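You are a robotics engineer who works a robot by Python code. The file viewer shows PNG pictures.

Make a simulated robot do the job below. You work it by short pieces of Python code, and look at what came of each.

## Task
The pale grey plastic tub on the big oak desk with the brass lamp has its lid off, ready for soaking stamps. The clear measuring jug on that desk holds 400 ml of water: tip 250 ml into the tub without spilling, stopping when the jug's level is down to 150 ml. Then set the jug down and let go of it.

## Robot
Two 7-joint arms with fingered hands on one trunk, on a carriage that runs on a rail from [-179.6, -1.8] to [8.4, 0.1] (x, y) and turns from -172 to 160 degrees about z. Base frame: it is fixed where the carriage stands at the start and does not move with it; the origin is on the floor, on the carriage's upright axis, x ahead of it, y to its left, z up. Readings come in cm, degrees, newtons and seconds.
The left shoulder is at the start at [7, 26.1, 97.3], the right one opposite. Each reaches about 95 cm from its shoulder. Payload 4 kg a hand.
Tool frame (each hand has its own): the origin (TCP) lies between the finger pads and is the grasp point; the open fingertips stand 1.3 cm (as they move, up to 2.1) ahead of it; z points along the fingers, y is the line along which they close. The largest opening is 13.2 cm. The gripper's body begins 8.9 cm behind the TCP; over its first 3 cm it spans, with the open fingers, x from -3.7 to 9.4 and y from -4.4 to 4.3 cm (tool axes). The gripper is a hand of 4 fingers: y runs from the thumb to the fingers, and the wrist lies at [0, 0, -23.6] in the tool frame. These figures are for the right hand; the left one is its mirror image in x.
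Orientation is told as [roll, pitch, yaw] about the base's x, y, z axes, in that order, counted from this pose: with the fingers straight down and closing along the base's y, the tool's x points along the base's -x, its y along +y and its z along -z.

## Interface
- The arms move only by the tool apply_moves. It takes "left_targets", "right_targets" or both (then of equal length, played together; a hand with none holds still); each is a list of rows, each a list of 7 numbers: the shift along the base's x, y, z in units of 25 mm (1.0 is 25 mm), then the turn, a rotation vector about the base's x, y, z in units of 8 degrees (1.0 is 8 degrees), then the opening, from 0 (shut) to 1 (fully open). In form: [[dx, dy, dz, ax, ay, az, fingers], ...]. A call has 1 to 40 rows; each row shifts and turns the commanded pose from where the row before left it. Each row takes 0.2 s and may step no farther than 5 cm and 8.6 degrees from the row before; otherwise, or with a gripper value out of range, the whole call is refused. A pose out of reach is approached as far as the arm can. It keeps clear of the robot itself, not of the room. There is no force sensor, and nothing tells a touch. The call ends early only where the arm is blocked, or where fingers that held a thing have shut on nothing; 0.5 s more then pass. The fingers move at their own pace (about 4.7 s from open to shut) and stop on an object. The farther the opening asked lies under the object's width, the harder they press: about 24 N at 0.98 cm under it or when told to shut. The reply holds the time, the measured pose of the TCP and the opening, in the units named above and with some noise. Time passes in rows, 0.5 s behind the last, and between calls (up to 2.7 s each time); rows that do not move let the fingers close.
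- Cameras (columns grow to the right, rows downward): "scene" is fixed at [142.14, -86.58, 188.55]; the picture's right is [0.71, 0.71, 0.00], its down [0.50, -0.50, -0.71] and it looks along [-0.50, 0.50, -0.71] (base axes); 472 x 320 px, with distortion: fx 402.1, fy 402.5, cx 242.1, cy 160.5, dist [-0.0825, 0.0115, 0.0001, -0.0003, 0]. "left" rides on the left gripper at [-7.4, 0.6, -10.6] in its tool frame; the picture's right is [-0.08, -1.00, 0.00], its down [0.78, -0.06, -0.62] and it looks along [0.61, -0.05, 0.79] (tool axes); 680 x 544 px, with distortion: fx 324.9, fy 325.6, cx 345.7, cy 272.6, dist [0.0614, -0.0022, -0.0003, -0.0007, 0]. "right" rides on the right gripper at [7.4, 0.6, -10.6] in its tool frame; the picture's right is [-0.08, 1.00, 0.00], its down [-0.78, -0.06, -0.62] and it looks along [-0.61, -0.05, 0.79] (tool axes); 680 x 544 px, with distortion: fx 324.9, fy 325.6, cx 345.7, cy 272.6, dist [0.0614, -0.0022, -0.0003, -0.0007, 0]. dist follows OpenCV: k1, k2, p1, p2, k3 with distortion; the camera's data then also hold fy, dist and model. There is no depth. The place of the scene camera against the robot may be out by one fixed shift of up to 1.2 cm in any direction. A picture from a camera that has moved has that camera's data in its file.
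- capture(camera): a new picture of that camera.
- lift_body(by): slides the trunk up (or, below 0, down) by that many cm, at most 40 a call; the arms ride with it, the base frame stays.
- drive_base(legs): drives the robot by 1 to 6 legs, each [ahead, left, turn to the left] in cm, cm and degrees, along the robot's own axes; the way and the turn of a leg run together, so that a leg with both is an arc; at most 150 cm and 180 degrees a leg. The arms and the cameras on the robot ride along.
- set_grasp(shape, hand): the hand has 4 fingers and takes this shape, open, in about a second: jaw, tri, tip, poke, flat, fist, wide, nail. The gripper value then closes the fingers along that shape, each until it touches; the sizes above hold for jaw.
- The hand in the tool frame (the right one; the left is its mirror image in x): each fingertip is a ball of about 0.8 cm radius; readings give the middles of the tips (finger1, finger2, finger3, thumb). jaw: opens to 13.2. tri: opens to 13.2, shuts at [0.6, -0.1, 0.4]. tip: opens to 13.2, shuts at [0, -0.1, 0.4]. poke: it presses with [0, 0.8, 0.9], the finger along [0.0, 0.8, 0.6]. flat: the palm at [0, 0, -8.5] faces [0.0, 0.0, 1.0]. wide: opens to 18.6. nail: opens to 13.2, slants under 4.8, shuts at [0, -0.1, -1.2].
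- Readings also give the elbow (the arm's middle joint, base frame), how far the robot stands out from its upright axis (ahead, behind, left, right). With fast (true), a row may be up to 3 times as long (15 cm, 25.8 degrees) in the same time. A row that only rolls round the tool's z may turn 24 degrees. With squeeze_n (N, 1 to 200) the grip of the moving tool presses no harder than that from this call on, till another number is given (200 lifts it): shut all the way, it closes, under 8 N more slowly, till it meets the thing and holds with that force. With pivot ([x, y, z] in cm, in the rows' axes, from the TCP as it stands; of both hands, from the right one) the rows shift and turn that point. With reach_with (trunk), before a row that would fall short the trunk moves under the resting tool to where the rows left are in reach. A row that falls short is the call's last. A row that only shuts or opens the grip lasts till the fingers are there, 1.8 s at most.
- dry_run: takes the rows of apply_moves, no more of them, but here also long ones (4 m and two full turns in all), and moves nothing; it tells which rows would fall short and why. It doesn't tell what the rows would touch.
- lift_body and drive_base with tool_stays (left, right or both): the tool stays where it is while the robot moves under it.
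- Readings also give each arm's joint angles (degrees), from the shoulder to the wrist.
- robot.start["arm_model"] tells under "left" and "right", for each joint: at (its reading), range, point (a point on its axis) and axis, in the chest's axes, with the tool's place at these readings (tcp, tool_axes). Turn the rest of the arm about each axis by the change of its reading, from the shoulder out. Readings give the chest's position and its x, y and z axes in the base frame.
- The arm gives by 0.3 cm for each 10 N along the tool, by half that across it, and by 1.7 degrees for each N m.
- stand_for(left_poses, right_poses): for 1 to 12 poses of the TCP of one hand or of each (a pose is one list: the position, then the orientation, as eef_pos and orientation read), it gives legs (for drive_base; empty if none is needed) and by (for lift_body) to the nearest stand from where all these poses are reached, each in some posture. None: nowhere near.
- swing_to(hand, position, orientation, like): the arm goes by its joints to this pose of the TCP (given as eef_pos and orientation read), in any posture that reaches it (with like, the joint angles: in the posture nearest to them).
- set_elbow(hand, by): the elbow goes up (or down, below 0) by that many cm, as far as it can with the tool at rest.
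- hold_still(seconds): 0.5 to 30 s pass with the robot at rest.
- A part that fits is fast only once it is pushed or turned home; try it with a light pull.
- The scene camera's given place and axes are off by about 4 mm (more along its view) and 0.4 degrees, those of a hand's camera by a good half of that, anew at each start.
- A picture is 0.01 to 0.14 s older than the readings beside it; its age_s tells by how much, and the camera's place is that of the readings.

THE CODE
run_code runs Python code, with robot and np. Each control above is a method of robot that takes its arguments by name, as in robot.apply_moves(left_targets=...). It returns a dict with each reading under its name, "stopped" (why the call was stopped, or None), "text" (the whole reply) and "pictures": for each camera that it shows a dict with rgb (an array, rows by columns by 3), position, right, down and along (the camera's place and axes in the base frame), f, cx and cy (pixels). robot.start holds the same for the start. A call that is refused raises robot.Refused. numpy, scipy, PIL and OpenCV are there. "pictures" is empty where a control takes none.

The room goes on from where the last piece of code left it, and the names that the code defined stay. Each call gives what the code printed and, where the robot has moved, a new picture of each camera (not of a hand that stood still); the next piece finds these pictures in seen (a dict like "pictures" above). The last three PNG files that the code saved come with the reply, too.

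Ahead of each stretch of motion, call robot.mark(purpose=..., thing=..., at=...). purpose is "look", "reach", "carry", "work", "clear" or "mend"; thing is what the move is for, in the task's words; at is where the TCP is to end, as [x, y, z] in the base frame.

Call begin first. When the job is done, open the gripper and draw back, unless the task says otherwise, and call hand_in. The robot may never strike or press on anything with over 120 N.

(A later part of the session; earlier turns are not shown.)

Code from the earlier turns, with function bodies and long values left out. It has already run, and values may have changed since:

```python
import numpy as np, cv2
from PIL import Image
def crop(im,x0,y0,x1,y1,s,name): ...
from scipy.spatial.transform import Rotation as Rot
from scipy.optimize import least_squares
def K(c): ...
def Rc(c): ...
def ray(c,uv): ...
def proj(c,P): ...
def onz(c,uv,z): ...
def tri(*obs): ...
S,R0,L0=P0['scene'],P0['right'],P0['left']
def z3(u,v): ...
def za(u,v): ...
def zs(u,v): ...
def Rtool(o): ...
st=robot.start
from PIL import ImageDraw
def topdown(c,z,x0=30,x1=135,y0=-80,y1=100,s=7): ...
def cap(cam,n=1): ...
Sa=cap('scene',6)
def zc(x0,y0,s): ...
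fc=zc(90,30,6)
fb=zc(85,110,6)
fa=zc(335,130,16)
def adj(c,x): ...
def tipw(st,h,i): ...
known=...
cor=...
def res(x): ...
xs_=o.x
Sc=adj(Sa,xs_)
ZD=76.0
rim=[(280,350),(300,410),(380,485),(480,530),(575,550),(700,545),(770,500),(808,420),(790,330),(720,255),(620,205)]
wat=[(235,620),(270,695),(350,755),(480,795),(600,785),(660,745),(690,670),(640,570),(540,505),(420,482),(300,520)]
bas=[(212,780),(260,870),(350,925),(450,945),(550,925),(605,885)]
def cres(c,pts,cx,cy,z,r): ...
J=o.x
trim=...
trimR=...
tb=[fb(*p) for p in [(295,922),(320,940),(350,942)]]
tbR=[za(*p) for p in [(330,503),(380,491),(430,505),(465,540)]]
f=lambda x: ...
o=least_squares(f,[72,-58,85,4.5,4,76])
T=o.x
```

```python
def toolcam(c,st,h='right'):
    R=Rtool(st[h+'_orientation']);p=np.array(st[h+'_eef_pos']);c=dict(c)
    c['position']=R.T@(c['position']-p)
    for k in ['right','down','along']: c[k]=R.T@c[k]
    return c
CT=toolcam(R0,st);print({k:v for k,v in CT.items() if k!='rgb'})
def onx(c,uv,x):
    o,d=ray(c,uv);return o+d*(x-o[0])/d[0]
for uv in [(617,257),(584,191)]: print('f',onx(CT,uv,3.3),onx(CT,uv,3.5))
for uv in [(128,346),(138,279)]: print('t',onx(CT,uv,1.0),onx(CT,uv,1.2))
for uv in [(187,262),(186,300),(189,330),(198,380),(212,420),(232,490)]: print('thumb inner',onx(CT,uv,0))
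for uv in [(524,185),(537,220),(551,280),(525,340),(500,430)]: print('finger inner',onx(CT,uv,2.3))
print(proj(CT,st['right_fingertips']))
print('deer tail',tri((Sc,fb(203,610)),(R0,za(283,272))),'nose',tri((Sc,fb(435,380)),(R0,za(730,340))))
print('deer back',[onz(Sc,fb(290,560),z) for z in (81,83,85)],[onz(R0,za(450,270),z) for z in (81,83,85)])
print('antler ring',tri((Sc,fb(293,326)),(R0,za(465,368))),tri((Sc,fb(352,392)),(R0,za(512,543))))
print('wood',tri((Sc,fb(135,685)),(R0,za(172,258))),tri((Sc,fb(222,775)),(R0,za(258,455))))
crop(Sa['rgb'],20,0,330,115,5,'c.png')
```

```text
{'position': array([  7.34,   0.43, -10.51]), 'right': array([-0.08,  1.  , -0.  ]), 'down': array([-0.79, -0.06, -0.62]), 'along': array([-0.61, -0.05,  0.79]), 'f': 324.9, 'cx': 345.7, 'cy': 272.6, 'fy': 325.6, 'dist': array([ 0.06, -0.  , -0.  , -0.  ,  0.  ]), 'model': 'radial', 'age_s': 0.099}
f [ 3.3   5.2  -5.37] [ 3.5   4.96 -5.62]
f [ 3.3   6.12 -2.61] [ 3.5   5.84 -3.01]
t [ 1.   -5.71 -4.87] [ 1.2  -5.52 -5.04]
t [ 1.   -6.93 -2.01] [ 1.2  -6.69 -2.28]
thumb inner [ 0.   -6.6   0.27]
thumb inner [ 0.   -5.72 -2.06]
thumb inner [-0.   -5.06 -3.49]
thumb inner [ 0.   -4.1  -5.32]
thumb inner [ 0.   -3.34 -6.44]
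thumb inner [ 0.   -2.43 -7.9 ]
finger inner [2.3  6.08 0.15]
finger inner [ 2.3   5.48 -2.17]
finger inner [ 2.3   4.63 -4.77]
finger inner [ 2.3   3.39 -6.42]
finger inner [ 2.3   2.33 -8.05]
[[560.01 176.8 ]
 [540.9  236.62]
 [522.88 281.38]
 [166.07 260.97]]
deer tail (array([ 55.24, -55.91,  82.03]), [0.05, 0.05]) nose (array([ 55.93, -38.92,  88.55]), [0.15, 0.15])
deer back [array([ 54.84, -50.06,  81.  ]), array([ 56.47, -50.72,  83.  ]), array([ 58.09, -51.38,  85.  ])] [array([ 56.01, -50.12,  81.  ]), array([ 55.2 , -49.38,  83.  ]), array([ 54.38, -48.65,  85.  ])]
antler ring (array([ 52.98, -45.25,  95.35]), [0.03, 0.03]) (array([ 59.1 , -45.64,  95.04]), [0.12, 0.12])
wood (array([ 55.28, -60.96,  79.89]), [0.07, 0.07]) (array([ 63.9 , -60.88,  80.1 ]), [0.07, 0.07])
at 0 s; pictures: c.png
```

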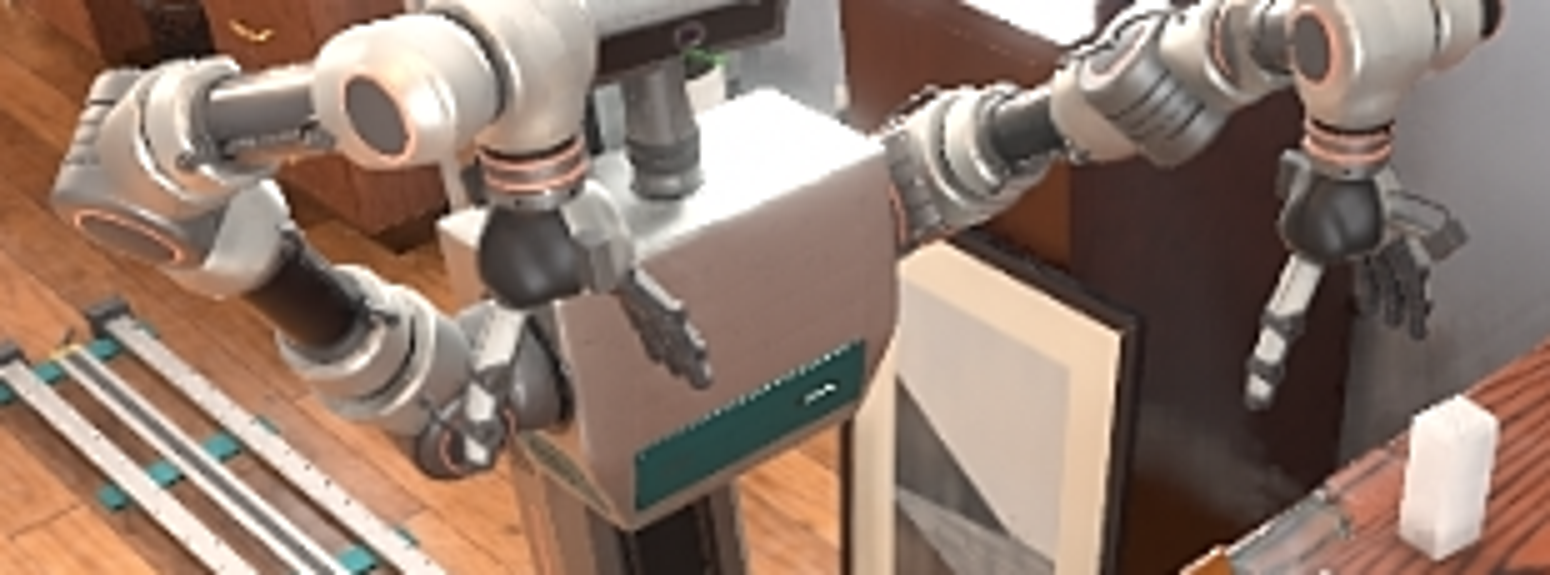

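```python
AM=robot.start['arm_model']['right']
AX=np.array(AM['axis']);AX/=np.linalg.norm(AX,axis=1)[:,None];PT=np.array(AM['point']);Q0=np.array(AM['at']);RG=np.array(AM['range'])
def rod(a,t):
    Kk=np.array([[0,-a[2],a[1]],[a[2],0,-a[0]],[-a[1],a[0],0]]);return np.eye(3)+np.sin(t)*Kk+(1-np.cos(t))*Kk@Kk
def Rz(d): return rod([0,0,1],np.radians(d))
def fk(q,ch):
    R=Rz(ch[3]);t=np.array(ch[:3],float);pts=[];axs=[]
    for i in range(7):
        pts.append(R@PT[i]+t);axs.append(R@AX[i])
        M=rod(AX[i],np.radians(q[i]-Q0[i]));t=t+R@(PT[i]-M@PT[i]);R=R@M
    return R@np.array(AM['tcp'])+t,R@np.diag([-1,1,-1.]),np.array(pts),np.array(axs)
def rv(M): return Rot.from_matrix(M).as_rotvec()
def ik(p,R,q,ch,n=60):
    q=np.array(q,float)
    for k in range(n):
        a,B,pts,axs=fk(q,ch);e=np.r_[p-a,30*rv(R@B.T)]
        if np.linalg.norm(e)<.02:break
        Jm=np.vstack([np.cross(axs,a-pts).T,30*axs.T])
        for _ in range(2):
            dq=np.degrees(Jm.T@np.linalg.solve(Jm@Jm.T+1.0*np.eye(6),e))
            lim=((q<=RG[:,0]+1e-6)&(dq<0))|((q>=RG[:,1]-1e-6)&(dq>0))
            if not lim.any():break
            Jm[:,lim]=0
        dq*=min(1,20/np.abs(dq).max());q=np.clip(q+dq,RG[:,0],RG[:,1])
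    return q,np.linalg.norm(e)
def Rside(h,p):
    h,p=np.radians([h,p]);z=np.array([np.cos(h)*np.cos(p),np.sin(h)*np.cos(p),-np.sin(p)]);y=np.array([np.sin(h),-np.cos(h),0]);return np.c_[np.cross(y,z),y,z]
def eul(R): return Rot.from_matrix(R@np.diag([-1,1,-1.])).as_euler('xyz',degrees=True)
pg=np.array([102.8,19,84.5]);Rg=Rside(42,15)
print(eul(Rg))
ch=[8,0,109,27]
rng=np.random.default_rng(0);sol=[]
for i in range(80):
    q,e=ik(pg,Rg,rng.uniform(RG[:,0],RG[:,1]),ch,100)
    if e<.05: sol.append(q)
for q in sorted(sol,key=lambda q:q[2]):
    _,_,pts,axs=fk(q,ch);print(q.round(),pts[3].round(),(pts[5]-6.5*axs[5]).round())
print(robot.stand_for(right_poses=[list(pg)+list(eul(Rg)),[75,-68,95]+list(eul(Rside(-12,15)))]))
crop(Sa['rgb'],170,0,472,140,4.5,'a.png')
crop(L0['rgb'],0,150,340,544,3,'b.png')
```

```text
[   0.   75. -138.]
[  94.   19. -135.   56.  154.   19.   62.] [ 63. -13. 110.] [83.  9. 94.]
[  94.   19. -134.   55.  154.   19.   61.] [ 63. -13. 109.] [83.  9. 94.]
[  89.   22. -130.   37.  -97.  -11.  -52.] [ 63. -15. 106.] [90.  1. 95.]
[  93.   21. -128.   55.  157.   17.   53.] [ 63. -14. 109.] [83.  8. 94.]
[  92.   22. -127.   55.  157.   16.   52.] [ 63. -14. 109.] [83.  8. 95.]
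[  88.   23. -127.   37. -101.  -10.  -51.] [ 63. -15. 106.] [90.  1. 95.]
[  92.   22. -125.   54.  159.   15.   48.] [ 63. -14. 108.] [83.  8. 95.]
[  92.   22. -124.   54.  159.   15.   48.] [ 63. -14. 108.] [83.  8. 95.]
[  91.   23. -123.   54.  160.   15.   46.] [ 63. -15. 108.] [84.  8. 95.]
[  87.   24. -123.   37. -105.   -9.  -50.] [ 63. -15. 106.] [90.  1. 95.]
[  87.   24. -122.   37. -106.   -9.  -50.] [ 63. -15. 106.] [90.  1. 95.]
[  90.   23. -120.   54.  162.   14.   41.] [ 63. -15. 108.] [84.  8. 95.]
[  90.   24. -119.   53.  163.   13.   39.] [ 63. -15. 107.] [84.  8. 95.]
[  85.   25. -111.   38. -122.   -5.  -43.] [ 63. -16. 105.] [90.  1. 95.]
[  84.   25. -109.   39. -128.   -3.  -40.] [ 63. -16. 105.] [90.  2. 95.]
[  84.   26. -108.   39. -129.   -3.  -39.] [ 63. -16. 104.] [90.  2. 96.]
[  84.   26. -104.   41. -141.   -1.  -30.] [ 63. -17. 104.] [89.  2. 96.]
[  84.   26. -102.   45. -164.    4.   -8.] [ 63. -17. 105.] [88.  4. 97.]
[  84.   26. -102.   45. -164.    4.   -8.] [ 63. -17. 105.] [88.  4. 97.]
[  84.   26. -102.   45. -164.    4.   -8.] [ 63. -17. 105.] [88.  4. 97.]
[  84.   26. -102.   44. -155.    2.  -17.] [ 63. -17. 104.] [88.  3. 97.]
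[  63.   26.  -75.   43.  -26.   -2. -172.] [ 60. -18.  94.] [85.  2. 84.]
[ 62.  26. -73.  47.  -9.  -5. 170.] [ 60. -18.  94.] [84.  3. 84.]
[ 62.  26. -73.  47.  -9.  -5. 169.] [ 60. -18.  94.] [84.  4. 84.]
[ 62.  26. -73.  48.  -6.  -6. 166.] [ 60. -18.  93.] [84.  4. 85.]
[ 62.  26. -72.  48.  -5.  -6. 164.] [ 60. -18.  93.] [83.  4. 85.]
[ 62.  26. -72.  48.  -4.  -6. 163.] [ 60. -18.  93.] [83.  4. 85.]
[  63.   25.  -71.   40.  -46.    2. -155.] [ 60. -17.  94.] [87.  1. 85.]
[ 59.  24. -64.  52.  11. -10. 142.] [ 59. -17.  92.] [82.  6. 86.]
[ 55.  21. -52.  54.  21. -15. 121.] [ 58. -16.  90.] [81.  7. 87.]
[  57.   21.  -42.   36.  -88.   13. -139.] [ 59. -16.  92.] [88. -0. 86.]
[  56.   19.  -35.   37.  -95.   15. -139.] [ 59. -15.  91.] [88. -0. 86.]
[ 51.  15. -34.  56.  28. -22.  97.] [ 57. -14.  88.] [81.  8. 90.]
[  56.   18.  -32.   37.  -97.   16. -139.] [ 58. -15.  91.] [88. -0. 86.]
[  54.   15.  -21.   37. -106.   20. -141.] [ 58. -14.  90.] [88. -0. 86.]
[ 49.   6. -12.  56.  29. -30.  75.] [54. -9. 87.] [82.  9. 92.]
[ 52.  -5.  12.  55.  24. -37.  53.] [53. -4. 88.] [83.  8. 94.]
[ 53.  -7.  16.  55.  22. -38.  50.] [52. -3. 89.] [83.  8. 95.]
[ 55. -10.  26.  54.  19. -41.  43.] [52. -1. 90.] [84.  8. 95.]
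[ 56. -11.  29.  54.  18. -41.  41.] [52. -0. 91.] [84.  8. 95.]
[  53.   -4.   34.   41. -142.   35. -162.] [54. -5. 89.] [86.  1. 85.]
[  54.   -6.   39.   42. -145.   37. -164.] [53. -4. 89.] [86.  1. 85.]
[  57.  -10.   54.   43. -154.   40. -172.] [53. -2. 90.] [85.  2. 84.]
[  57.  -10.   54.   43. -154.   40. -172.] [53. -2. 90.] [85.  2. 84.]
[  57.  -10.   54.   43. -154.   40. -172.] [53. -2. 90.] [85.  2. 84.]
[ 66. -17.  55.  51.   8. -44.  23.] [52.  3. 96.] [85.  7. 96.]
[ 81. -17.  95.  47.  -9. -44.  -1.] [ 55.   3. 103.] [87.  5. 97.]
[ 89. -13. 117.  44. -20. -42. -13.] [ 56.   2. 107.] [88.  4. 97.]
[ 89. -13. 118.  44. -21. -42. -13.] [ 57.   2. 107.] [88.  4. 97.]
[ 95.  -3. 147.  41. -37. -36. -28.] [ 59.  -3. 110.] [89.  2. 96.]
[ 95.  -3. 147.  41. -37. -36. -28.] [ 59.  -3. 110.] [89.  2. 96.]
{'stopped': None, 'text': 'legs: [[8.15, 0.08, 0.0], [0.0, 0.0, 60.0]]\nby: 0.0', 'legs': [[8.15, 0.08, 0.0], [0.0, 0.0, 60.0]], 'by': 0.0, 'pictures': {}}
at 0 s; pictures: scene, a.png, b.png
```

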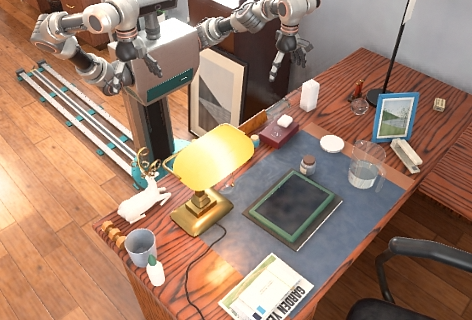

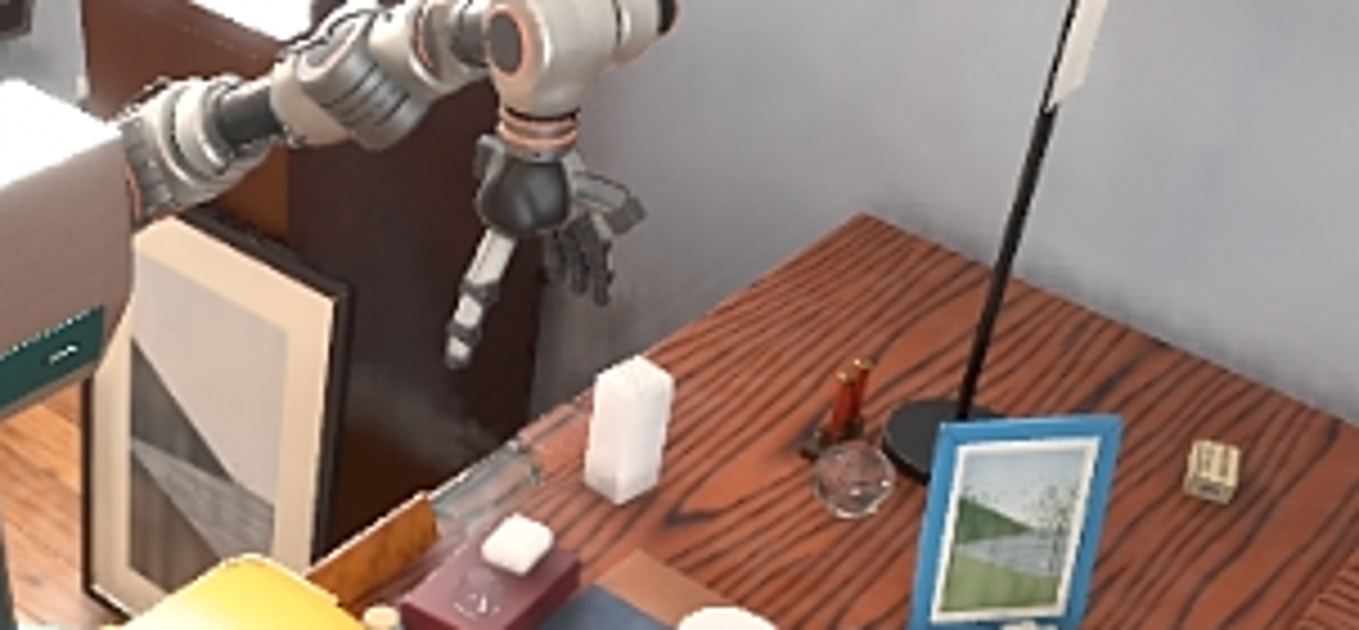

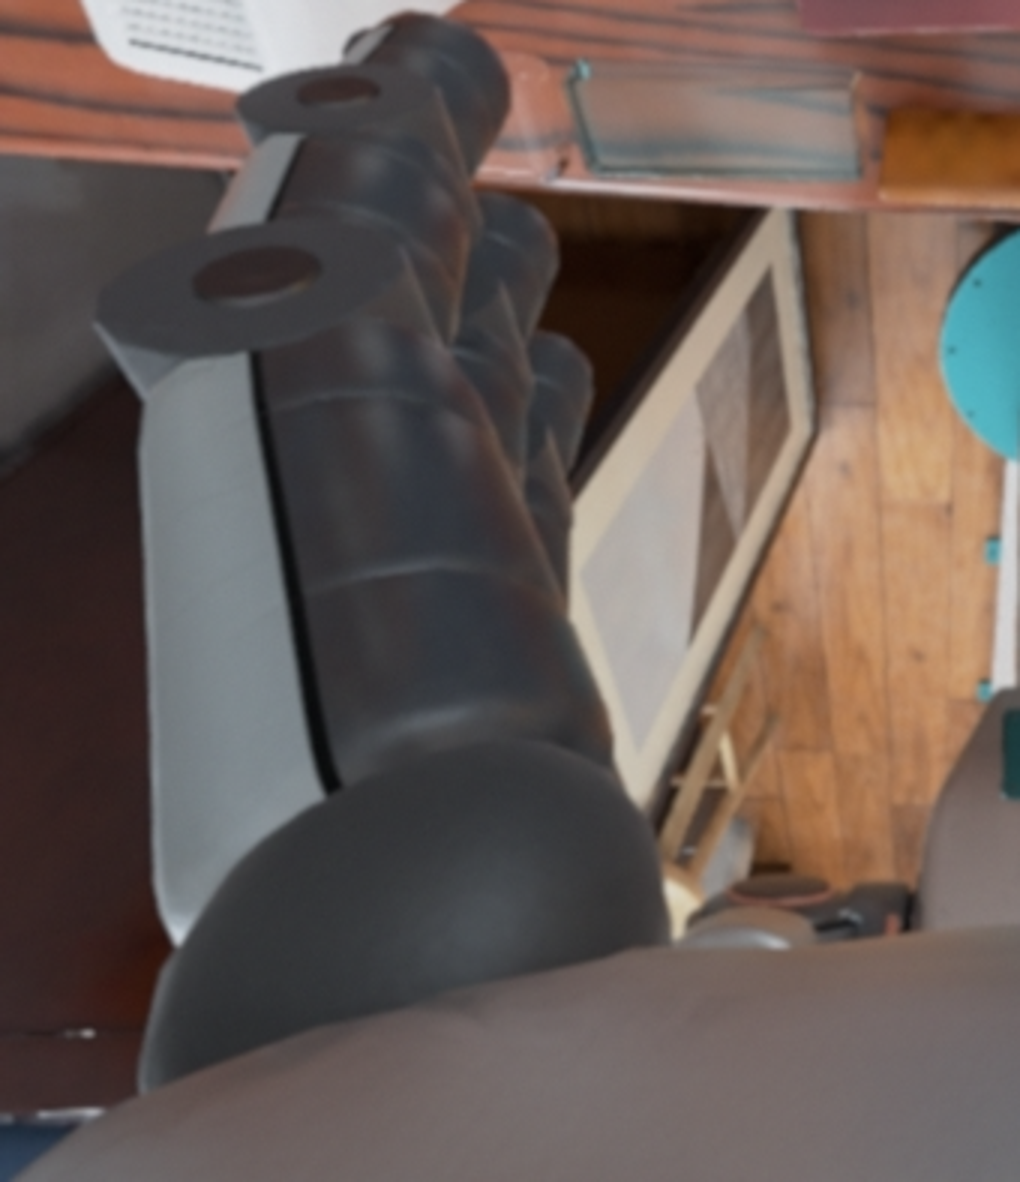

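```python
fa2=zc(170,0,4.5);fl=zc(0,150,3)
print('picture top corner',tri((Sc,fa2(172,218)),(L0,fl(643,810))),'bottom',tri((Sc,fa2(90,590)),(L0,fl(812,440))))
for y in (38,42,46):
    o,d=ray(Sc,fa2(292,40));print(o+d*(y-o[1])/d[1])
print('cab floor corner',onz(L0,fl(125,375),0),onz(Sc,fa2(530,420),0))
print('pole',onz(Sc,fa2(962,425),78))
ch0=[-0.07,0,97.29,0]
_,_,pts,axs=fk(Q0,ch0)
im=Image.fromarray(Sa['rgb']).resize((472*6,320*6),Image.BICUBIC);d=ImageDraw.Draw(im)
for P,r in [(pts[1],7),(pts[3],6.5),(pts[4],5),(pts[5],4.5),(pts[5]-6.5*axs[5],5),(pts[6],3.5)]:
    u=(proj(Sc,P)[0]+.5)*6;rr=r*402*6/((P-Sc['position'])@Sc['along']);d.ellipse([u[0]-rr,u[1]-rr,u[0]+rr,u[1]+rr],outline=(0,255,0))
im.crop((100,0,1200,700)).save('a.png')
r=robot.dry_run(right_targets=[[4,0,0,0,0,0,1],[0,0,-4,0,0,0,1],[4,0,-4,0,0,0,1]]);print(r)
```

```text
picture top corner (array([-9.25, 41.79, 77.76]), [0.11, 0.11]) bottom (array([-38.09,  43.95,  -0.05]), [0.34, 0.34])
[ 15.78  38.   109.49]
[ 11.69  42.   106.92]
[  7.59  46.   104.36]
cab floor corner [-32.7  144.41   0.  ] [-17.57 128.73   0.  ]
pole [81.24 72.07 78.  ]
{'stopped': None, 'text': 'right hand would fall short: row 1 (row 1: joint 2, 6 at its end (1 is at the shoulder); short by 3.5 cm and 0.0 degrees; another posture of the arm reaches the last pose; with reach_with the robot looks for a place from which the rows are in reach)\nright fingertips at the last pose, as now bent (base frame): [[61.8, -25.8, 97.2], [64.1, -25.8, 97.2], [66.4, -25.8, 97.2], [64.1, -40.7, 97.3]]', 'right hand would fall short': 'row 1 (row 1: joint 2, 6 at its end (1 is at the shoulder); short by 3.5 cm and 0.0 degrees; another posture of the arm reaches the last pose; with reach_with the robot looks for a place from which the rows are in reach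)', 'right fingertips at the last pose, as now bent (base frame)': [[61.8, -25.8, 97.2], [64.1, -25.8, 97.2], [66.4, -25.8, 97.2], [64.1, -40.7, 97.3]], 'pictures': {}}
at 0 s; pictures: scene, a.png
```

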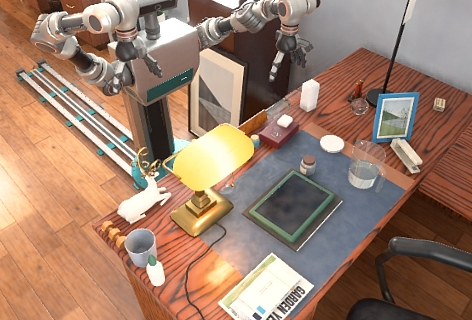

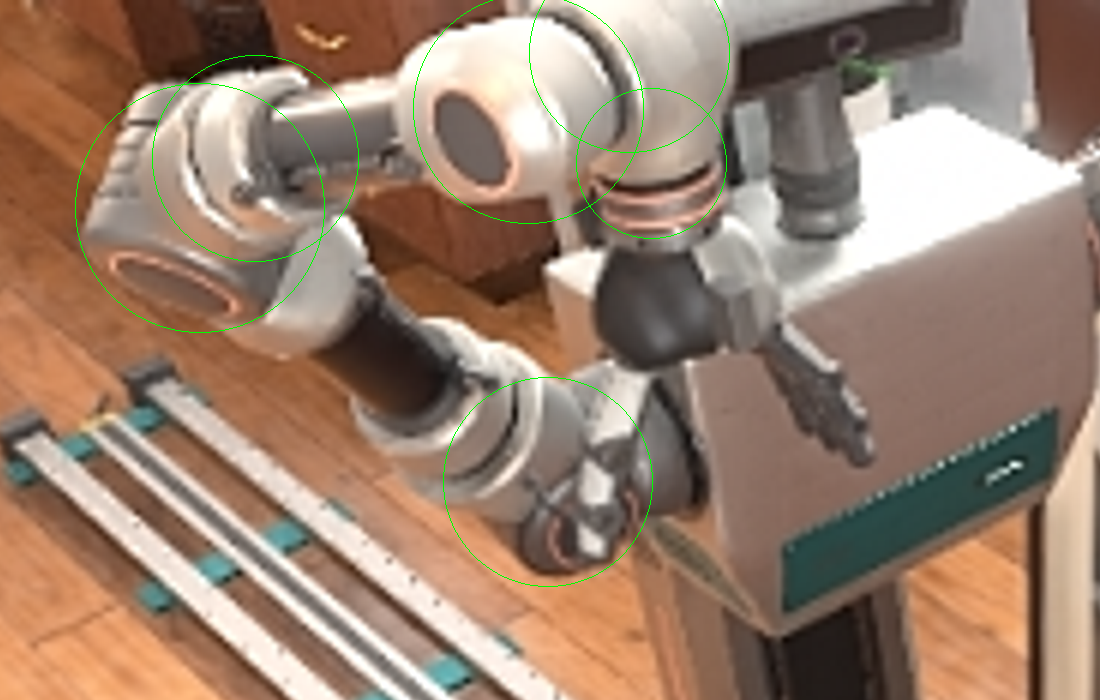

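```python
OB={'desk':([48.5,-64.5,0],[121,112,76.3]),'shade':([71,-46.5,104],[87,-20,116]),'post':([68,-36,76],[73.5,-31,111]),'lbase':([62,-44,76],[78,-24,83]),
'antler':([50.5,-47,88],[62,-38,99.5]),'deer':([51,-56.5,76],[60,-38,84.5]),'dneck':([53,-46,76],[59,-38,91]),'wood':([53.5,-63,76],[65.5,-59,80.3]),
'glue':([79,-63,76],[84.3,-58.2,86]),'nozzle':([80.5,-61.8,86],[82.8,-59.4,91]),'ink':([82.3,6.3,76],[87.5,11.3,82.3]),'tablet':([80,-25,76],[105,6,79]),
'front':([48.5,-28,76],[68,35,84]),'wbox':([54,36,76],[63,45,91]),'chain':([79,-28,91],[81,-26,105]),'frame':([85,40,76],[104,60,97])}
def dbox(P,b): return np.linalg.norm(np.maximum(0,np.maximum(np.array(b[0])-P,P-np.array(b[1]))),axis=1)
def dtub(P): return np.hypot(np.maximum(0,np.hypot(P[:,0]-T[0],P[:,1]-T[1])-4.55),np.maximum(0,P[:,2]-T[2]))
def seg(a,b,r,n,nm): return [(a+(b-a)*t,r,nm) for t in np.linspace(0,1,n)]
def spheres(q,ch):
    p,R,pts,axs=fk(q,ch);h=pts[5]-6.5*axs[5]
    s=seg(pts[1],pts[3],6,6,'upper')+[(pts[3],7.5,'elbow'),(pts[4],5.2,'fore')]+seg(pts[4],h,4,5,'fore')+[(h,5.2,'hous'),(pts[5],4.8,'wrist')]
    W=lambda v:p+R@np.array(v,float)
    s+=[(W([0,0,-18]),3.6,'flange'),(W([0,0,-12]),4.5,'palm'),(W([7.4,.6,-11.5]),3,'cam')]
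    s+=seg(W([0,-3.5,-8]),W([0,-6.8,.7]),1.3,5,'thumb')
    for x in (-2.3,2.3): s+=seg(W([x,3.5,-8]),W([x,6.8,.7]),1.3,5,'fing')
    return s
def clear(s,n=3):
    P=np.array([a[0] for a in s]);r=np.array([a[1] for a in s]);out=[]
    for k,b in list(OB.items())+[('tub',None)]:
        d=(dtub(P) if b is None else dbox(P,b))-r;i=d.argmin();out.append((round(float(d[i]),1),s[i][2],k))
    return sorted(out)[:n]
def jugsph(pb,Rj):
    s=[]
    for z in np.linspace(0,14.3,8):
        r=4.8+1.1*z/14.3
        for a in np.radians(np.arange(0,360,15)): s.append((pb+Rj@[r*np.cos(a),r*np.sin(a),z],0,'jug'))
    s.append((pb+Rj@[7,0,14.3],0,'lip'))
    for z in (3,8,12): s.append((pb+Rj@[-8.7,0,z],1,'handle'))
    return s
def Ry(d): return rod([0,1,0],np.radians(d))
def sim(th,zc_,h,p_,psi,th2,zc2,verbose=True):
    ch=[8.1,0.1,zc_,th];q=Q0.copy();p0,_,_,_=fk(q,ch)
    Rg=Rside(h,p_);pg=np.array([102.8,19,84.3]);pre=pg-13*Rg[:,2]
    for t in np.linspace(0,1,25)[1:]:
        q,e=ik(p0+(pre-p0)*t,Rside(180+th+(360+h-180-th)*t,90+(p_-90)*t),q,ch)
        if round(t*24)%8==0: print('in',q.round(),round(e,1),fk(q,ch)[2][3].round(),clear(spheres(q,ch)))
    for t in np.linspace(0,1,6): q,e=ik(pre+(pg-pre)*t,Rg,q,ch)
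    print('grasp',q.round(),round(e,1),fk(q,ch)[2][3].round(),clear(spheres(q,ch)))
    Rj0=Rz(162);pb0=np.array([102.8,19,76.2]);Rjt=Rj0.T@Rg;pjt=Rj0.T@(pg-pb0)
    ch=[8.1,0.1,zc2,th2]
    for tl,lz,back in [(0,110,6),(15,101,5),(30,96,4),(45,91,3),(55,89.5,2.2),(65,88.8,2),(74,88.5,2)]:
        Rj=Rz(psi)@Ry(tl);lip=np.array([T[0],T[1],lz])-back*Rz(psi)[:,0];pb=lip-Rj@[7,0,14.3]
        q,e=ik(pb+Rj@pjt,Rj@Rjt,q,ch)
        print(tl,(pb+Rj@pjt).round(),q.round(),round(e,1),clear(spheres(q,ch)+jugsph(pb,Rj),4))
sim(56,97.3,43,16,100,3,105)
```

```text
in [-23. 147.  26.  72. -58. 113.  40.] 0.0 [ 58.  -7. 125.] [(13.0, 'elbow', 'shade'), (13.9, 'upper', 'front'), (19.7, 'upper', 'desk')]
in [-16. 134.  20. 103. -99.  85.   9.] 0.0 [ 61. -15. 122.] [(5.1, 'elbow', 'shade'), (12.2, 'fing', 'ink'), (13.1, 'elbow', 'post')]
in [  29.  110.  -40.  111. -159.   20.   -2.] 0.0 [ 61. -31. 108.] [(-2.9, 'fore', 'shade'), (-0.8, 'elbow', 'post'), (3.3, 'elbow', 'antler')]
grasp [ -41.  102.   29.   84. -147.   14.  -20.] 0.0 [ 68. -22. 102.] [(-4.3, 'elbow', 'shade'), (1.3, 'elbow', 'post'), (3.8, 'flange', 'ink')]
0 [ 74. -71. 104.] [   1.  113.  -14.   83. -116.   12.  -37.] 0.0 [(8.1, 'jug', 'nozzle'), (10.8, 'jug', 'glue'), (10.8, 'jug', 'tub'), (15.3, 'wrist', 'antler')]
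15 [ 74. -72.  97.] [  21.   96.  -25.   92. -163.   25.  -23.] 0.0 [(5.3, 'thumb', 'nozzle'), (6.6, 'jug', 'tub'), (7.2, 'jug', 'glue'), (11.3, 'wrist', 'antler')]
30 [ 74. -72.  94.] [ 157.  106. -147.   93. -164.   22.  -57.] 1.8 [(5.2, 'thumb', 'nozzle'), (6.0, 'thumb', 'glue'), (6.0, 'thumb', 'tub'), (8.0, 'wrist', 'deer')]
45 [ 74. -71.  92.] [ 170.  127. -147.   94. -164.   14.  -94.] 2.8 [(2.3, 'wrist', 'deer'), (2.6, 'thumb', 'tub'), (4.1, 'jug', 'nozzle'), (4.4, 'thumb', 'glue')]
55 [ 74. -70.  92.] [ 170.  129. -147.   93. -164.    7. -104.] 2.9 [(1.5, 'wrist', 'deer'), (2.0, 'thumb', 'tub'), (3.2, 'jug', 'nozzle'), (3.3, 'wrist', 'wood')]
65 [ 74. -69.  93.] [ 170.  129. -147.   91. -164.    0. -113.] 3.0 [(1.6, 'wrist', 'deer'), (2.3, 'thumb', 'tub'), (2.6, 'wrist', 'wood'), (3.0, 'jug', 'nozzle')]
74 [ 74. -68.  94.] [ 170.  130. -147.   91. -164.   -5. -121.] 3.2 [(1.8, 'wrist', 'deer'), (2.3, 'wrist', 'wood'), (2.9, 'jug', 'nozzle'), (2.9, 'thumb', 'tub')]
at 0 s; pictures: none, as the robot has not moved
```

```python
print('frame bottom',onz(L0,fl(790,210),0),onz(L0,fl(812,440),0),onz(Sc,fa2(90,590),0),onz(Sc,fa2(140,622),0))
crop(Sa['rgb'],175,0,305,110,9,'a.png')
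Image.fromarray((255*(L0['rgb'][170:544,0:330]/255.)**.55).astype(np.uint8)).resize((990,1122),Image.BICUBIC).save('b.png')
def sim(bx,th,zc_,h,p_,psi,th2,zc2,zg=84.3):
    ch=[bx,0,zc_,th];q=Q0.copy();p0,_,_,_=fk(q,ch)
    Rg=Rside(h,p_);pg=np.array([102.8,19,zg]);pre=pg-13*Rg[:,2]
    for t in np.linspace(0,1,41)[1:]:
        q,e=ik(p0+(pre-p0)*t,Rside(180+th+(360+h-180-th)*t,90+(p_-90)*t),q,ch)
        if round(t*40)%10==0: print('in',q.round(),round(e,1),fk(q,ch)[2][3].round(),clear(spheres(q,ch)))
    for t in np.linspace(0,1,16): q,e=ik(pre+(pg-pre)*t,Rg,q,ch)
    print('grasp',q.round(),round(e,1),fk(q,ch)[2][3].round(),clear(spheres(q,ch)))
    Rj0=Rz(162);pb0=np.array([102.8,19,76.2]);Rjt=Rj0.T@Rg;pjt=Rj0.T@(pg-pb0)
    ch=[bx,0,zc2,th2]
    for tl,lz,back in [(0,110,6),(15,101,5),(30,96,4),(45,91,3),(55,89.5,2.2),(65,88.8,2),(74,88.5,2)]:
        Rj=Rz(psi)@Ry(tl);lip=np.array([T[0],T[1],lz])-back*Rz(psi)[:,0];pb=lip-Rj@[7,0,14.3]
        q,e=ik(pb+Rj@pjt,Rj@Rjt,q,ch)
        print(tl,(pb+Rj@pjt).round(),q.round(),round(e,1),fk(q,ch)[2][3].round(),clear(spheres(q,ch)+jugsph(pb,Rj),4))
sim(0,50,97.3,43,15,108,-5,110)
print();sim(0,52,107,43,15,108,-2,110)
```

```text
frame bottom [ 4.36 44.26  0.  ] [-38.5   43.98  -0.  ] [-37.57  43.77   0.  ] [-26.13  44.35   0.  ]
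in [-26. 147.  30.  65. -53. 115.  51.] 0.8 [ 50. -11. 125.] [(17.3, 'elbow', 'shade'), (20.7, 'upper', 'front'), (23.0, 'elbow', 'post')]
in [-32. 145.  33.  74. -81. 102.  14.] 0.0 [ 52. -10. 122.] [(14.8, 'elbow', 'shade'), (15.4, 'fing', 'front'), (19.4, 'thumb', 'ink')]
in [ -26.  128.   25.   97. -114.   70.   -2.] 0.0 [ 55. -20. 118.] [(8.8, 'elbow', 'shade'), (9.5, 'fing', 'ink'), (11.2, 'elbow', 'post')]
in [ -25.  106.   12.   86. -140.    7.  -23.] 0.0 [ 57. -29. 106.] [(-1.5, 'fore', 'shade'), (3.4, 'fore', 'post'), (3.6, 'elbow', 'antler')]
grasp [ -66.  124.   38.   54. -139.   -5.  -12.] 0.0 [ 61. -14. 104.] [(3.6, 'flange', 'ink'), (4.0, 'elbow', 'shade'), (4.3, 'fing', 'desk')]
0 [ 76. -71. 104.] [ -54.  132.   23.   56. -138.   -6.   -1.] 0.0 [ 25. -55. 123.] [(7.1, 'jug', 'nozzle'), (10.4, 'jug', 'glue'), (10.8, 'jug', 'tub'), (16.6, 'thumb', 'shade')]
15 [ 76. -71.  97.] [ -66.  122.   47.   64. -164.    8.   -6.] 3.5 [ 23. -59. 117.] [(6.0, 'thumb', 'nozzle'), (6.1, 'jug', 'glue'), (6.6, 'jug', 'tub'), (12.2, 'jug', 'desk')]
30 [ 76. -71.  94.] [ -66.  120.   48.   67. -164.   11.  -20.] 8.3 [ 22. -59. 117.] [(5.2, 'jug', 'nozzle'), (6.2, 'jug', 'glue'), (6.6, 'jug', 'tub'), (10.6, 'jug', 'desk')]
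45 [ 76. -70.  92.] [ -66.  118.   50.   70. -164.   11.  -35.] 13.0 [ 20. -60. 116.] [(3.0, 'jug', 'nozzle'), (4.2, 'jug', 'tub'), (4.3, 'jug', 'glue'), (9.9, 'jug', 'desk')]
55 [ 76. -69.  92.] [ -66.  115.   53.   72. -164.    8.  -48.] 15.2 [ 19. -61. 116.] [(2.2, 'jug', 'nozzle'), (3.3, 'jug', 'tub'), (3.8, 'jug', 'glue'), (10.3, 'jug', 'desk')]
65 [ 75. -69.  93.] [ -66.  112.   56.   74. -164.    4.  -60.] 16.8 [ 17. -61. 115.] [(2.1, 'jug', 'nozzle'), (3.2, 'lip', 'tub'), (3.9, 'jug', 'glue'), (10.9, 'jug', 'wood')]
74 [ 75. -68.  94.] [ -66.  109.   58.   74. -164.   -1.  -72.] 17.9 [ 16. -62. 115.] [(2.3, 'jug', 'nozzle'), (2.9, 'lip', 'tub'), (4.2, 'jug', 'glue'), (10.9, 'lip', 'wood')]

in [-27. 145.  31.  67. -54. 115.  54.] 0.0 [ 51. -10. 134.] [(21.0, 'elbow', 'shade'), (27.0, 'upper', 'front'), (27.9, 'elbow', 'post')]
in [-32. 142.  29.  80. -81.  97.  20.] 0.0 [ 53.  -9. 131.] [(18.1, 'elbow', 'shade'), (20.3, 'fing', 'front'), (24.4, 'thumb', 'ink')]
in [ -29.  128.   18.  102. -121.   66.    9.] 0.0 [ 56. -17. 126.] [(10.7, 'elbow', 'shade'), (11.8, 'fing', 'ink'), (15.0, 'fing', 'tablet')]
in [ -66.   94.   53.   88. -164.   10.  -11.] 0.1 [ 57. -29. 107.] [(-1.5, 'fore', 'shade'), (3.3, 'elbow', 'post'), (4.4, 'elbow', 'antler')]
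grasp [ -66.  121.   37.   64. -164.    4.   12.] 5.0 [ 62. -14. 113.] [(3.6, 'elbow', 'shade'), (6.2, 'palm', 'ink'), (7.3, 'fing', 'desk')]
0 [ 76. -71. 104.] [ -50.  126.   24.   63. -159.   -1.   14.] 0.0 [ 24. -56. 123.] [(7.1, 'jug', 'nozzle'), (10.4, 'jug', 'glue'), (10.8, 'jug', 'tub'), (16.6, 'thumb', 'shade')]
15 [ 76. -71.  97.] [ -66.  116.   50.   66. -164.    8.  -10.] 2.9 [ 23. -59. 116.] [(5.7, 'thumb', 'nozzle'), (6.1, 'jug', 'glue'), (6.6, 'jug', 'tub'), (12.2, 'jug', 'desk')]
30 [ 76. -71.  94.] [ -66.  114.   51.   69. -164.   10.  -25.] 7.7 [ 22. -60. 115.] [(5.2, 'jug', 'nozzle'), (6.2, 'jug', 'glue'), (6.6, 'jug', 'tub'), (10.6, 'jug', 'desk')]
45 [ 76. -70.  92.] [ -66.  111.   52.   72. -164.    9.  -40.] 12.4 [ 20. -61. 115.] [(3.0, 'jug', 'nozzle'), (4.2, 'jug', 'tub'), (4.3, 'jug', 'glue'), (9.9, 'jug', 'desk')]
55 [ 76. -69.  92.] [ -66.  108.   55.   74. -164.    6.  -52.] 14.5 [ 18. -61. 114.] [(2.2, 'jug', 'nozzle'), (3.3, 'jug', 'tub'), (3.8, 'jug', 'glue'), (10.3, 'jug', 'desk')]
65 [ 75. -69.  93.] [ -66.  105.   57.   74. -164.    2.  -64.] 16.1 [ 17. -62. 114.] [(2.1, 'jug', 'nozzle'), (3.2, 'lip', 'tub'), (3.9, 'jug', 'glue'), (10.9, 'jug', 'wood')]
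74 [ 75. -68.  94.] [ -66.  141.  -27.   63.  -27.  -84. -134.] 16.0 [ 32. -52. 119.] [(2.3, 'jug', 'nozzle'), (2.9, 'lip', 'tub'), (4.2, 'jug', 'glue'), (10.9, 'lip', 'wood')]
at 0 s; pictures: a.png, b.png
```

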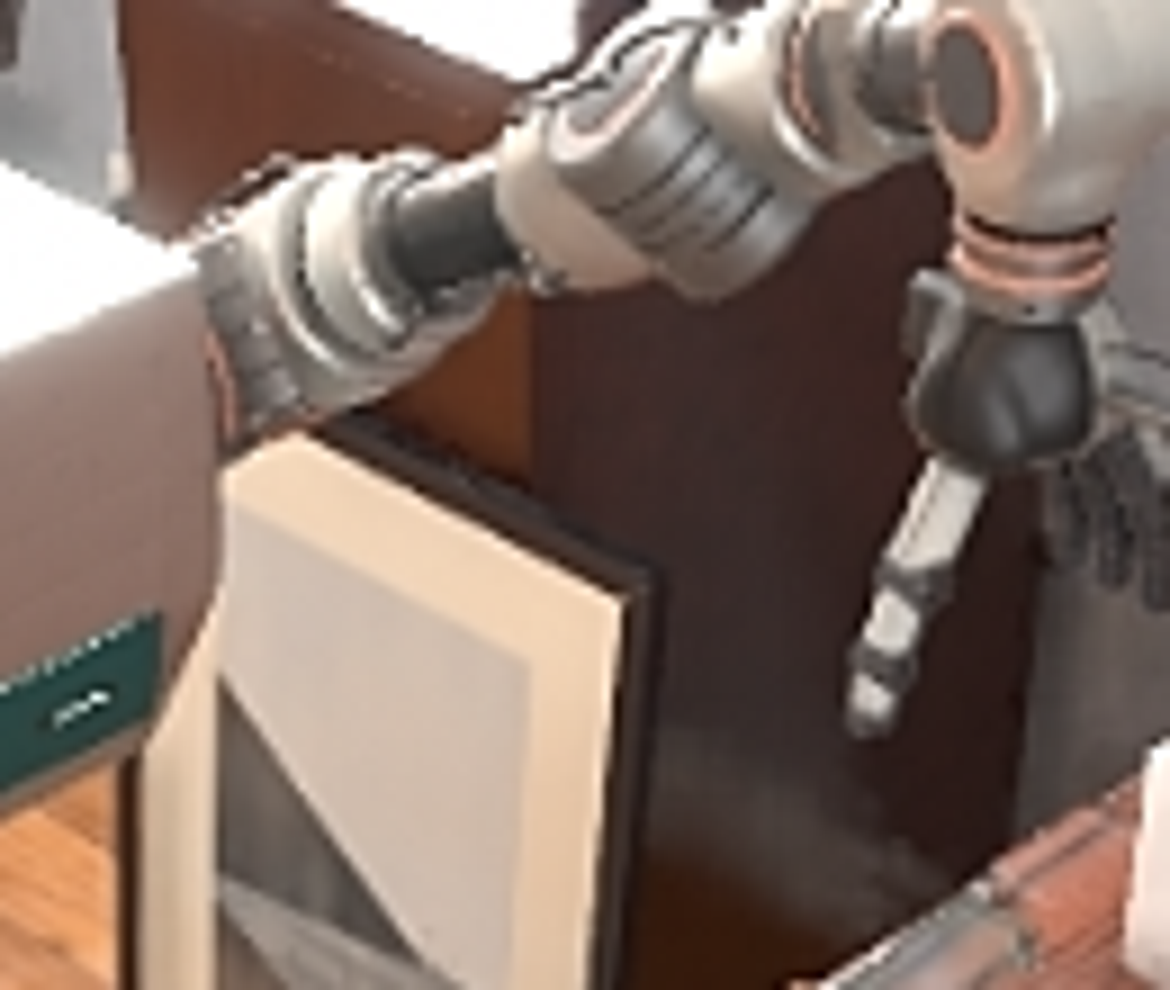

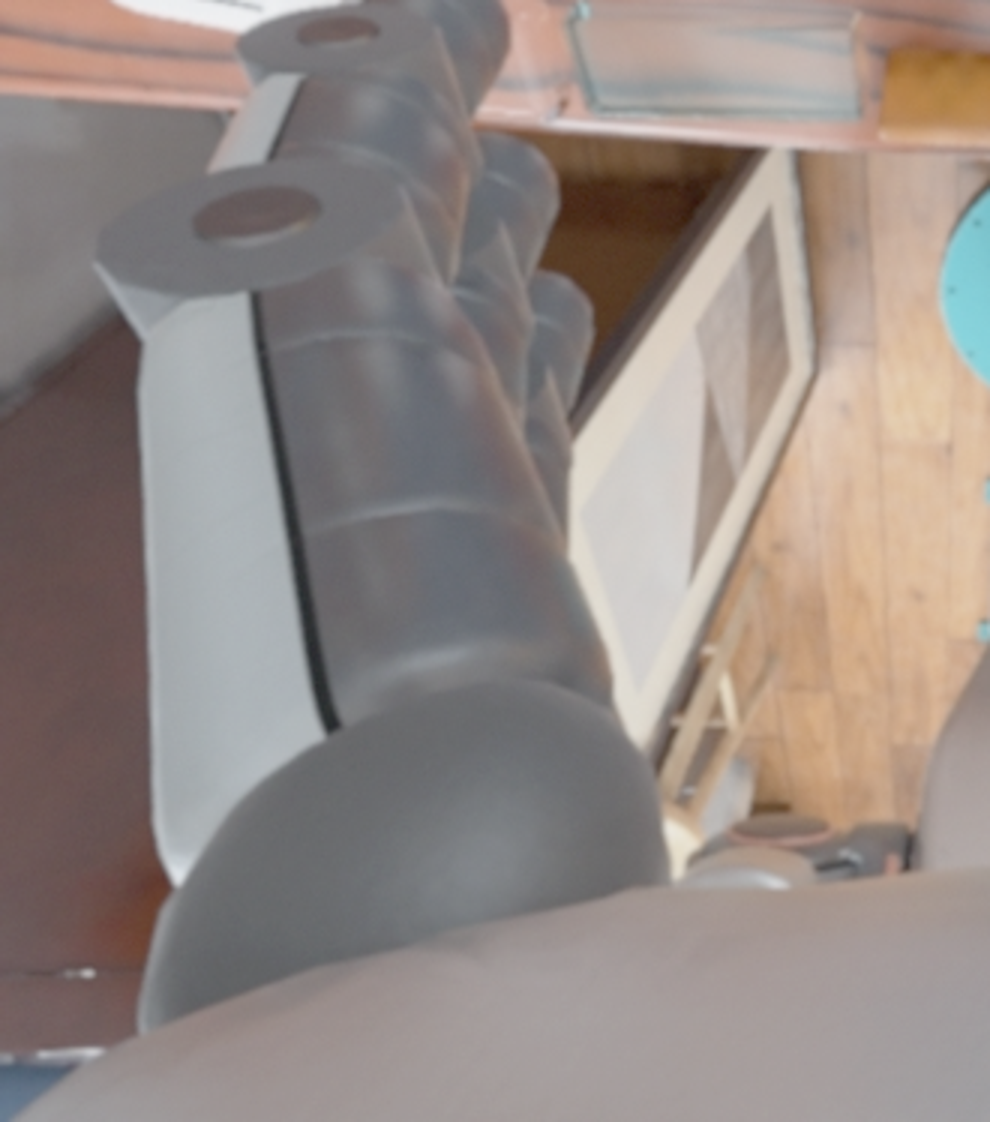

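```python
from scipy.interpolate import CubicSpline, PchipInterpolator
def nullstep(q,ch,gain):
    a,B,pts,axs=fk(q,ch);Jm=np.vstack([np.cross(axs,a-pts).T,30*axs.T]);n=np.linalg.svd(Jm)[2][-1]
    g=(RG.mean(1)-q)/(RG[:,1]-RG[:,0])**2*200**2
    return np.clip(q+np.clip(gain*(n@g),-4,4)*n,RG[:,0],RG[:,1])
def track(poses,q,ch,gain=0,jug=None,every=5,nm=''):
    for i,(p,R) in enumerate(poses):
        q,e=ik(p,R,nullstep(q,ch,gain),ch)
        if (len(poses)-1-i)%every==0:
            s=spheres(q,ch)
            if jug is not None:
                Rj=R@jug[1].T;s+=jugsph(p-Rj@jug[0],Rj)
            print(nm,p.round(),q.round(),round(e,1),fk(q,ch)[2][3].round(),clear(s,3))
    return q
def spl(keys,n):
    keys=np.array(keys,float);s=np.r_[0,np.cumsum(np.linalg.norm(np.diff(keys[:,:3],axis=0),axis=1))]
    return PchipInterpolator(s,keys)(np.linspace(0,s[-1],n+1)[1:])
def sim2(th,zc_,h,p_,psi,gain,zg=84.3):
    ch=[8.1,0,zc_,th];Rg=Rside(h,p_);pg=np.array([102.8,19,zg]);pre=pg-13*Rg[:,2]+[0,0,2]
    p0=np.array(ch[:3])+Rz(th)@[70,-38,126-zc_]
    q,e=ik(p0,Rg,[50,10,0,100,0,-30,60],ch,100);print('start',p0,q.round(),e)
    q=track([(k,Rg) for k in spl([p0,pre,pg],20)],q,ch,gain,nm='in')
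    Rj0=Rz(162);pb0=np.array([102.8,19,76.2]);Rjt=Rj0.T@Rg;pjt=Rj0.T@(pg-pb0);h2=psi-162+h
    ks=spl([[*pg,h],[99,14,105,h-3],[90,-2,126,h-13],[84,-33,131,h-35],[77,-62,126,h2+3],[75.5,-71,104,h2]],30)
    q=track([(k[:3],Rside(k[3],p_)) for k in ks],q,ch,gain,(pjt,Rjt),every=3,nm='carry')
    ps=[]
    for tl,lz,back in spl([(0,110,6),(15,101,5),(30,96,4),(45,91,3),(55,89.5,2.2),(65,88.8,2),(74,88.5,2)],20):
        Rj=Rz(psi)@Ry(tl);lip=np.array([T[0],T[1],lz])-back*Rz(psi)[:,0];pb=lip-Rj@[7,0,14.3];ps.append((pb+Rj@pjt,Rj@Rjt))
    q=track(ps,q,ch,gain,(pjt,Rjt),every=4,nm='pour')
sim2(35,119,43,15,108,0);print();sim2(35,119,43,15,108,0.2)
```

```text
start [ 87.24   9.02 126.  ] [ 56.   7.   9. 116.  17. -98.  84.] 0.0021650467814236006
in [ 88.   9. 110.] [ 34.   2.  14. 118.  19. -81.  75.] 0.0 [49. -6. 90.] [(-1.4, 'elbow', 'front'), (6.3, 'elbow', 'desk'), (8.8, 'wrist', 'shade')]
in [90. 10. 98.] [ 25.   1.  17. 108.  23. -63.  66.] 0.0 [44. -8. 86.] [(-2.8, 'elbow', 'front'), (3.4, 'elbow', 'desk'), (9.3, 'wrist', 'shade')]
in [94. 11. 89.] [ 24.   2.  17.  94.  30. -50.  58.] 0.0 [45. -9. 86.] [(-3.0, 'elbow', 'front'), (3.1, 'elbow', 'desk'), (6.1, 'palm', 'ink')]
in [103.  19.  84.] [ 42.   5.  12.  56.  38. -31.  46.] 0.0 [53. -5. 93.] [(1.9, 'elbow', 'front'), (3.5, 'flange', 'ink'), (4.3, 'fing', 'desk')]
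carry [101.  16.  98.] [ 41.   1.  15.  80.  20. -51.  63.] 0.0 [52. -3. 93.] [(1.5, 'elbow', 'front'), (9.2, 'elbow', 'desk'), (11.9, 'jug', 'ink')]
carry [ 98.  12. 110.] [ 45.   2.  15.  97.  13. -69.  71.] 0.0 [53. -3. 95.] [(3.3, 'elbow', 'front'), (11.0, 'elbow', 'desk'), (12.8, 'wrist', 'shade')]
carry [ 93.   4. 122.] [ 52.   5.  16. 111.  10. -90.  78.] 0.0 [57. -3. 99.] [(7.3, 'elbow', 'front'), (11.5, 'wrist', 'shade'), (15.0, 'elbow', 'desk')]
carry [ 89.  -6. 127.] [  58.   12.   19.  120.   10. -105.   79.] 0.0 [ 60.  -6. 102.] [(9.7, 'fore', 'shade'), (10.6, 'elbow', 'front'), (18.3, 'elbow', 'desk')]
carry [ 86. -19. 130.] [  61.   22.   27.  123.   11. -114.   77.] 0.0 [ 63. -12. 105.] [(2.9, 'fore', 'shade'), (12.2, 'elbow', 'post'), (13.7, 'elbow', 'front')]
carry [ 84. -33. 131.] [  55.   39.   35.  123.   21. -115.   82.] 0.0 [ 63. -24. 105.] [(0.6, 'elbow', 'shade'), (1.1, 'elbow', 'post'), (7.6, 'elbow', 'antler')]
carry [ 81. -47. 130.] [  50.   49.   51.  117.   24. -114.   74.] 0.0 [ 61. -31. 106.] [(-0.6, 'elbow', 'post'), (2.0, 'elbow', 'antler'), (2.4, 'elbow', 'shade')]
carry [ 77. -60. 127.] [  46.   56.   66.  107.   23. -110.   62.] 0.0 [ 59. -36. 107.] [(0.4, 'elbow', 'antler'), (1.3, 'elbow', 'post'), (4.3, 'elbow', 'shade')]
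carry [ 76. -67. 119.] [  43.   55.   80.  100.   21. -104.   49.] 0.0 [ 58. -36. 105.] [(-1.3, 'elbow', 'antler'), (2.4, 'elbow', 'post'), (5.4, 'elbow', 'shade')]
carry [ 76. -71. 104.] [ 37.  48. 100.  92.  22. -95.  30.] 0.0 [ 57. -34. 101.] [(-3.5, 'elbow', 'antler'), (2.8, 'elbow', 'dneck'), (3.8, 'elbow', 'post')]
pour [ 76. -71.  97.] [ 33.  42. 108.  89.  32. -85.  10.] 0.0 [ 55. -32.  97.] [(-5.2, 'fore', 'antler'), (0.9, 'elbow', 'dneck'), (4.9, 'thumb', 'nozzle')]
pour [ 76. -71.  94.] [ 29.  38. 113.  86.  43. -79.  -9.] 0.0 [ 53. -31.  94.] [(-5.2, 'fore', 'antler'), (-1.2, 'fore', 'dneck'), (2.9, 'thumb', 'nozzle')]
pour [ 76. -70.  92.] [ 25.  36. 118.  81.  56. -77. -30.] 0.0 [ 51. -31.  93.] [(-5.2, 'fore', 'antler'), (-4.5, 'fore', 'dneck'), (1.5, 'elbow', 'front')]
pour [ 76. -69.  92.] [ 23.  35. 121.  78.  67. -79. -48.] 0.0 [ 50. -31.  92.] [(-5.2, 'fore', 'antler'), (-4.1, 'fore', 'dneck'), (0.3, 'fore', 'deer')]
pour [ 75. -68.  94.] [ 20.  36. 123.  74.  76. -83. -65.] 0.0 [ 49. -32.  91.] [(-5.2, 'fore', 'antler'), (-3.2, 'fore', 'dneck'), (-0.3, 'fore', 'deer')]

start [ 87.24   9.02 126.  ] [ 56.   7.   9. 116.  17. -98.  84.] 0.0021650467814236006
in [ 88.   9. 110.] [ 30.  14.   6. 119.  22. -75.  87.] 0.0 [ 51. -13.  89.] [(-2.1, 'elbow', 'front'), (5.6, 'elbow', 'desk'), (8.8, 'wrist', 'shade')]
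in [90. 10. 98.] [ 18.  21.  -1. 108.  23. -50.  92.] 0.0 [ 48. -21.  87.] [(-4.4, 'elbow', 'front'), (3.2, 'elbow', 'desk'), (7.6, 'elbow', 'lbase')]
in [94. 11. 89.] [ 18.  26. -10.  93.  24. -32.  95.] 0.0 [ 49. -22.  88.] [(-3.6, 'elbow', 'front'), (4.1, 'elbow', 'desk'), (5.5, 'fore', 'lbase')]
in [103.  19.  84.] [ 40.  20. -23.  56.  36. -15.  83.] 0.0 [ 56. -12.  94.] [(1.9, 'fore', 'front'), (3.5, 'flange', 'ink'), (4.3, 'fing', 'desk')]
carry [101.  16.  98.] [ 37.  22. -13.  81.  23. -38.  94.] 0.0 [ 56. -15.  93.] [(1.5, 'elbow', 'front'), (7.6, 'elbow', 'lbase'), (9.2, 'elbow', 'desk')]
carry [ 98.  12. 110.] [ 39.  29. -12.  98.  22. -56. 104.] 0.0 [ 58. -18.  95.] [(3.9, 'elbow', 'front'), (5.6, 'fore', 'shade'), (6.7, 'elbow', 'lbase')]
carry [ 93.   4. 122.] [ 44.  40.  -9. 114.  27. -74. 114.] 0.0 [ 60. -24. 100.] [(0.8, 'fore', 'shade'), (3.0, 'elbow', 'post'), (6.8, 'elbow', 'antler')]
carry [ 89.  -6. 127.] [ 42.  51.  -1. 124.  34. -84. 120.] 0.0 [ 60. -31. 104.] [(0.4, 'elbow', 'post'), (0.7, 'elbow', 'antler'), (1.9, 'fore', 'shade')]
carry [ 86. -19. 130.] [ 30.  59.  20. 128.  40. -90. 119.] 0.0 [ 57. -37. 105.] [(-2.2, 'elbow', 'antler'), (2.7, 'fore', 'post'), (5.1, 'fore', 'shade')]
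carry [ 84. -33. 131.] [ 25.  57.  42. 126.  41. -99. 107.] 0.0 [ 56. -38. 103.] [(-3.5, 'elbow', 'antler'), (4.4, 'fore', 'post'), (5.0, 'elbow', 'dneck')]
carry [ 81. -47. 130.] [  27.   56.   59.  120.   37. -105.   89.] 0.0 [ 56. -38. 103.] [(-3.9, 'elbow', 'antler'), (4.6, 'elbow', 'dneck'), (5.1, 'elbow', 'post')]
carry [ 77. -60. 127.] [  33.   57.   72.  108.   31. -106.   70.] 0.0 [ 56. -38. 105.] [(-2.4, 'elbow', 'antler'), (4.6, 'elbow', 'post'), (6.1, 'elbow', 'dneck')]
carry [ 76. -67. 119.] [  38.   55.   82.  100.   24. -103.   51.] 0.0 [ 57. -37. 104.] [(-2.6, 'elbow', 'antler'), (3.4, 'elbow', 'post'), (5.8, 'elbow', 'dneck')]
carry [ 76. -71. 104.] [ 39.  48. 100.  92.  21. -95.  29.] 0.0 [ 57. -34. 101.] [(-3.2, 'elbow', 'antler'), (3.3, 'elbow', 'post'), (3.5, 'elbow', 'dneck')]
pour [ 76. -71.  97.] [ 37.  43. 109.  89.  29. -87.   7.] 0.0 [ 56. -32.  98.] [(-4.9, 'fore', 'antler'), (2.0, 'elbow', 'dneck'), (4.2, 'elbow', 'post')]
pour [ 76. -71.  94.] [ 30.  39. 113.  86.  43. -80.  -9.] 0.0 [ 54. -31.  95.] [(-5.2, 'fore', 'antler'), (-1.0, 'fore', 'dneck'), (2.9, 'thumb', 'nozzle')]
pour [ 76. -70.  92.] [ 20.  33. 115.  82.  61. -73. -27.] 0.0 [ 49. -31.  91.] [(-5.2, 'fore', 'antler'), (-3.8, 'fore', 'dneck'), (-0.0, 'elbow', 'front')]
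pour [ 76. -69.  92.] [ 13.  30. 114.  79.  78. -69. -45.] 0.0 [ 46. -31.  89.] [(-3.2, 'fore', 'antler'), (-1.1, 'elbow', 'front'), (-1.1, 'fore', 'deer')]
pour [ 75. -68.  94.] [  9.  30. 113.  74.  91. -71. -63.] 0.0 [ 44. -33.  88.] [(-1.6, 'fore', 'antler'), (-0.4, 'fore', 'deer'), (0.2, 'wrist', 'wood')]
at 0 s; pictures: none, as the robot has not moved
```

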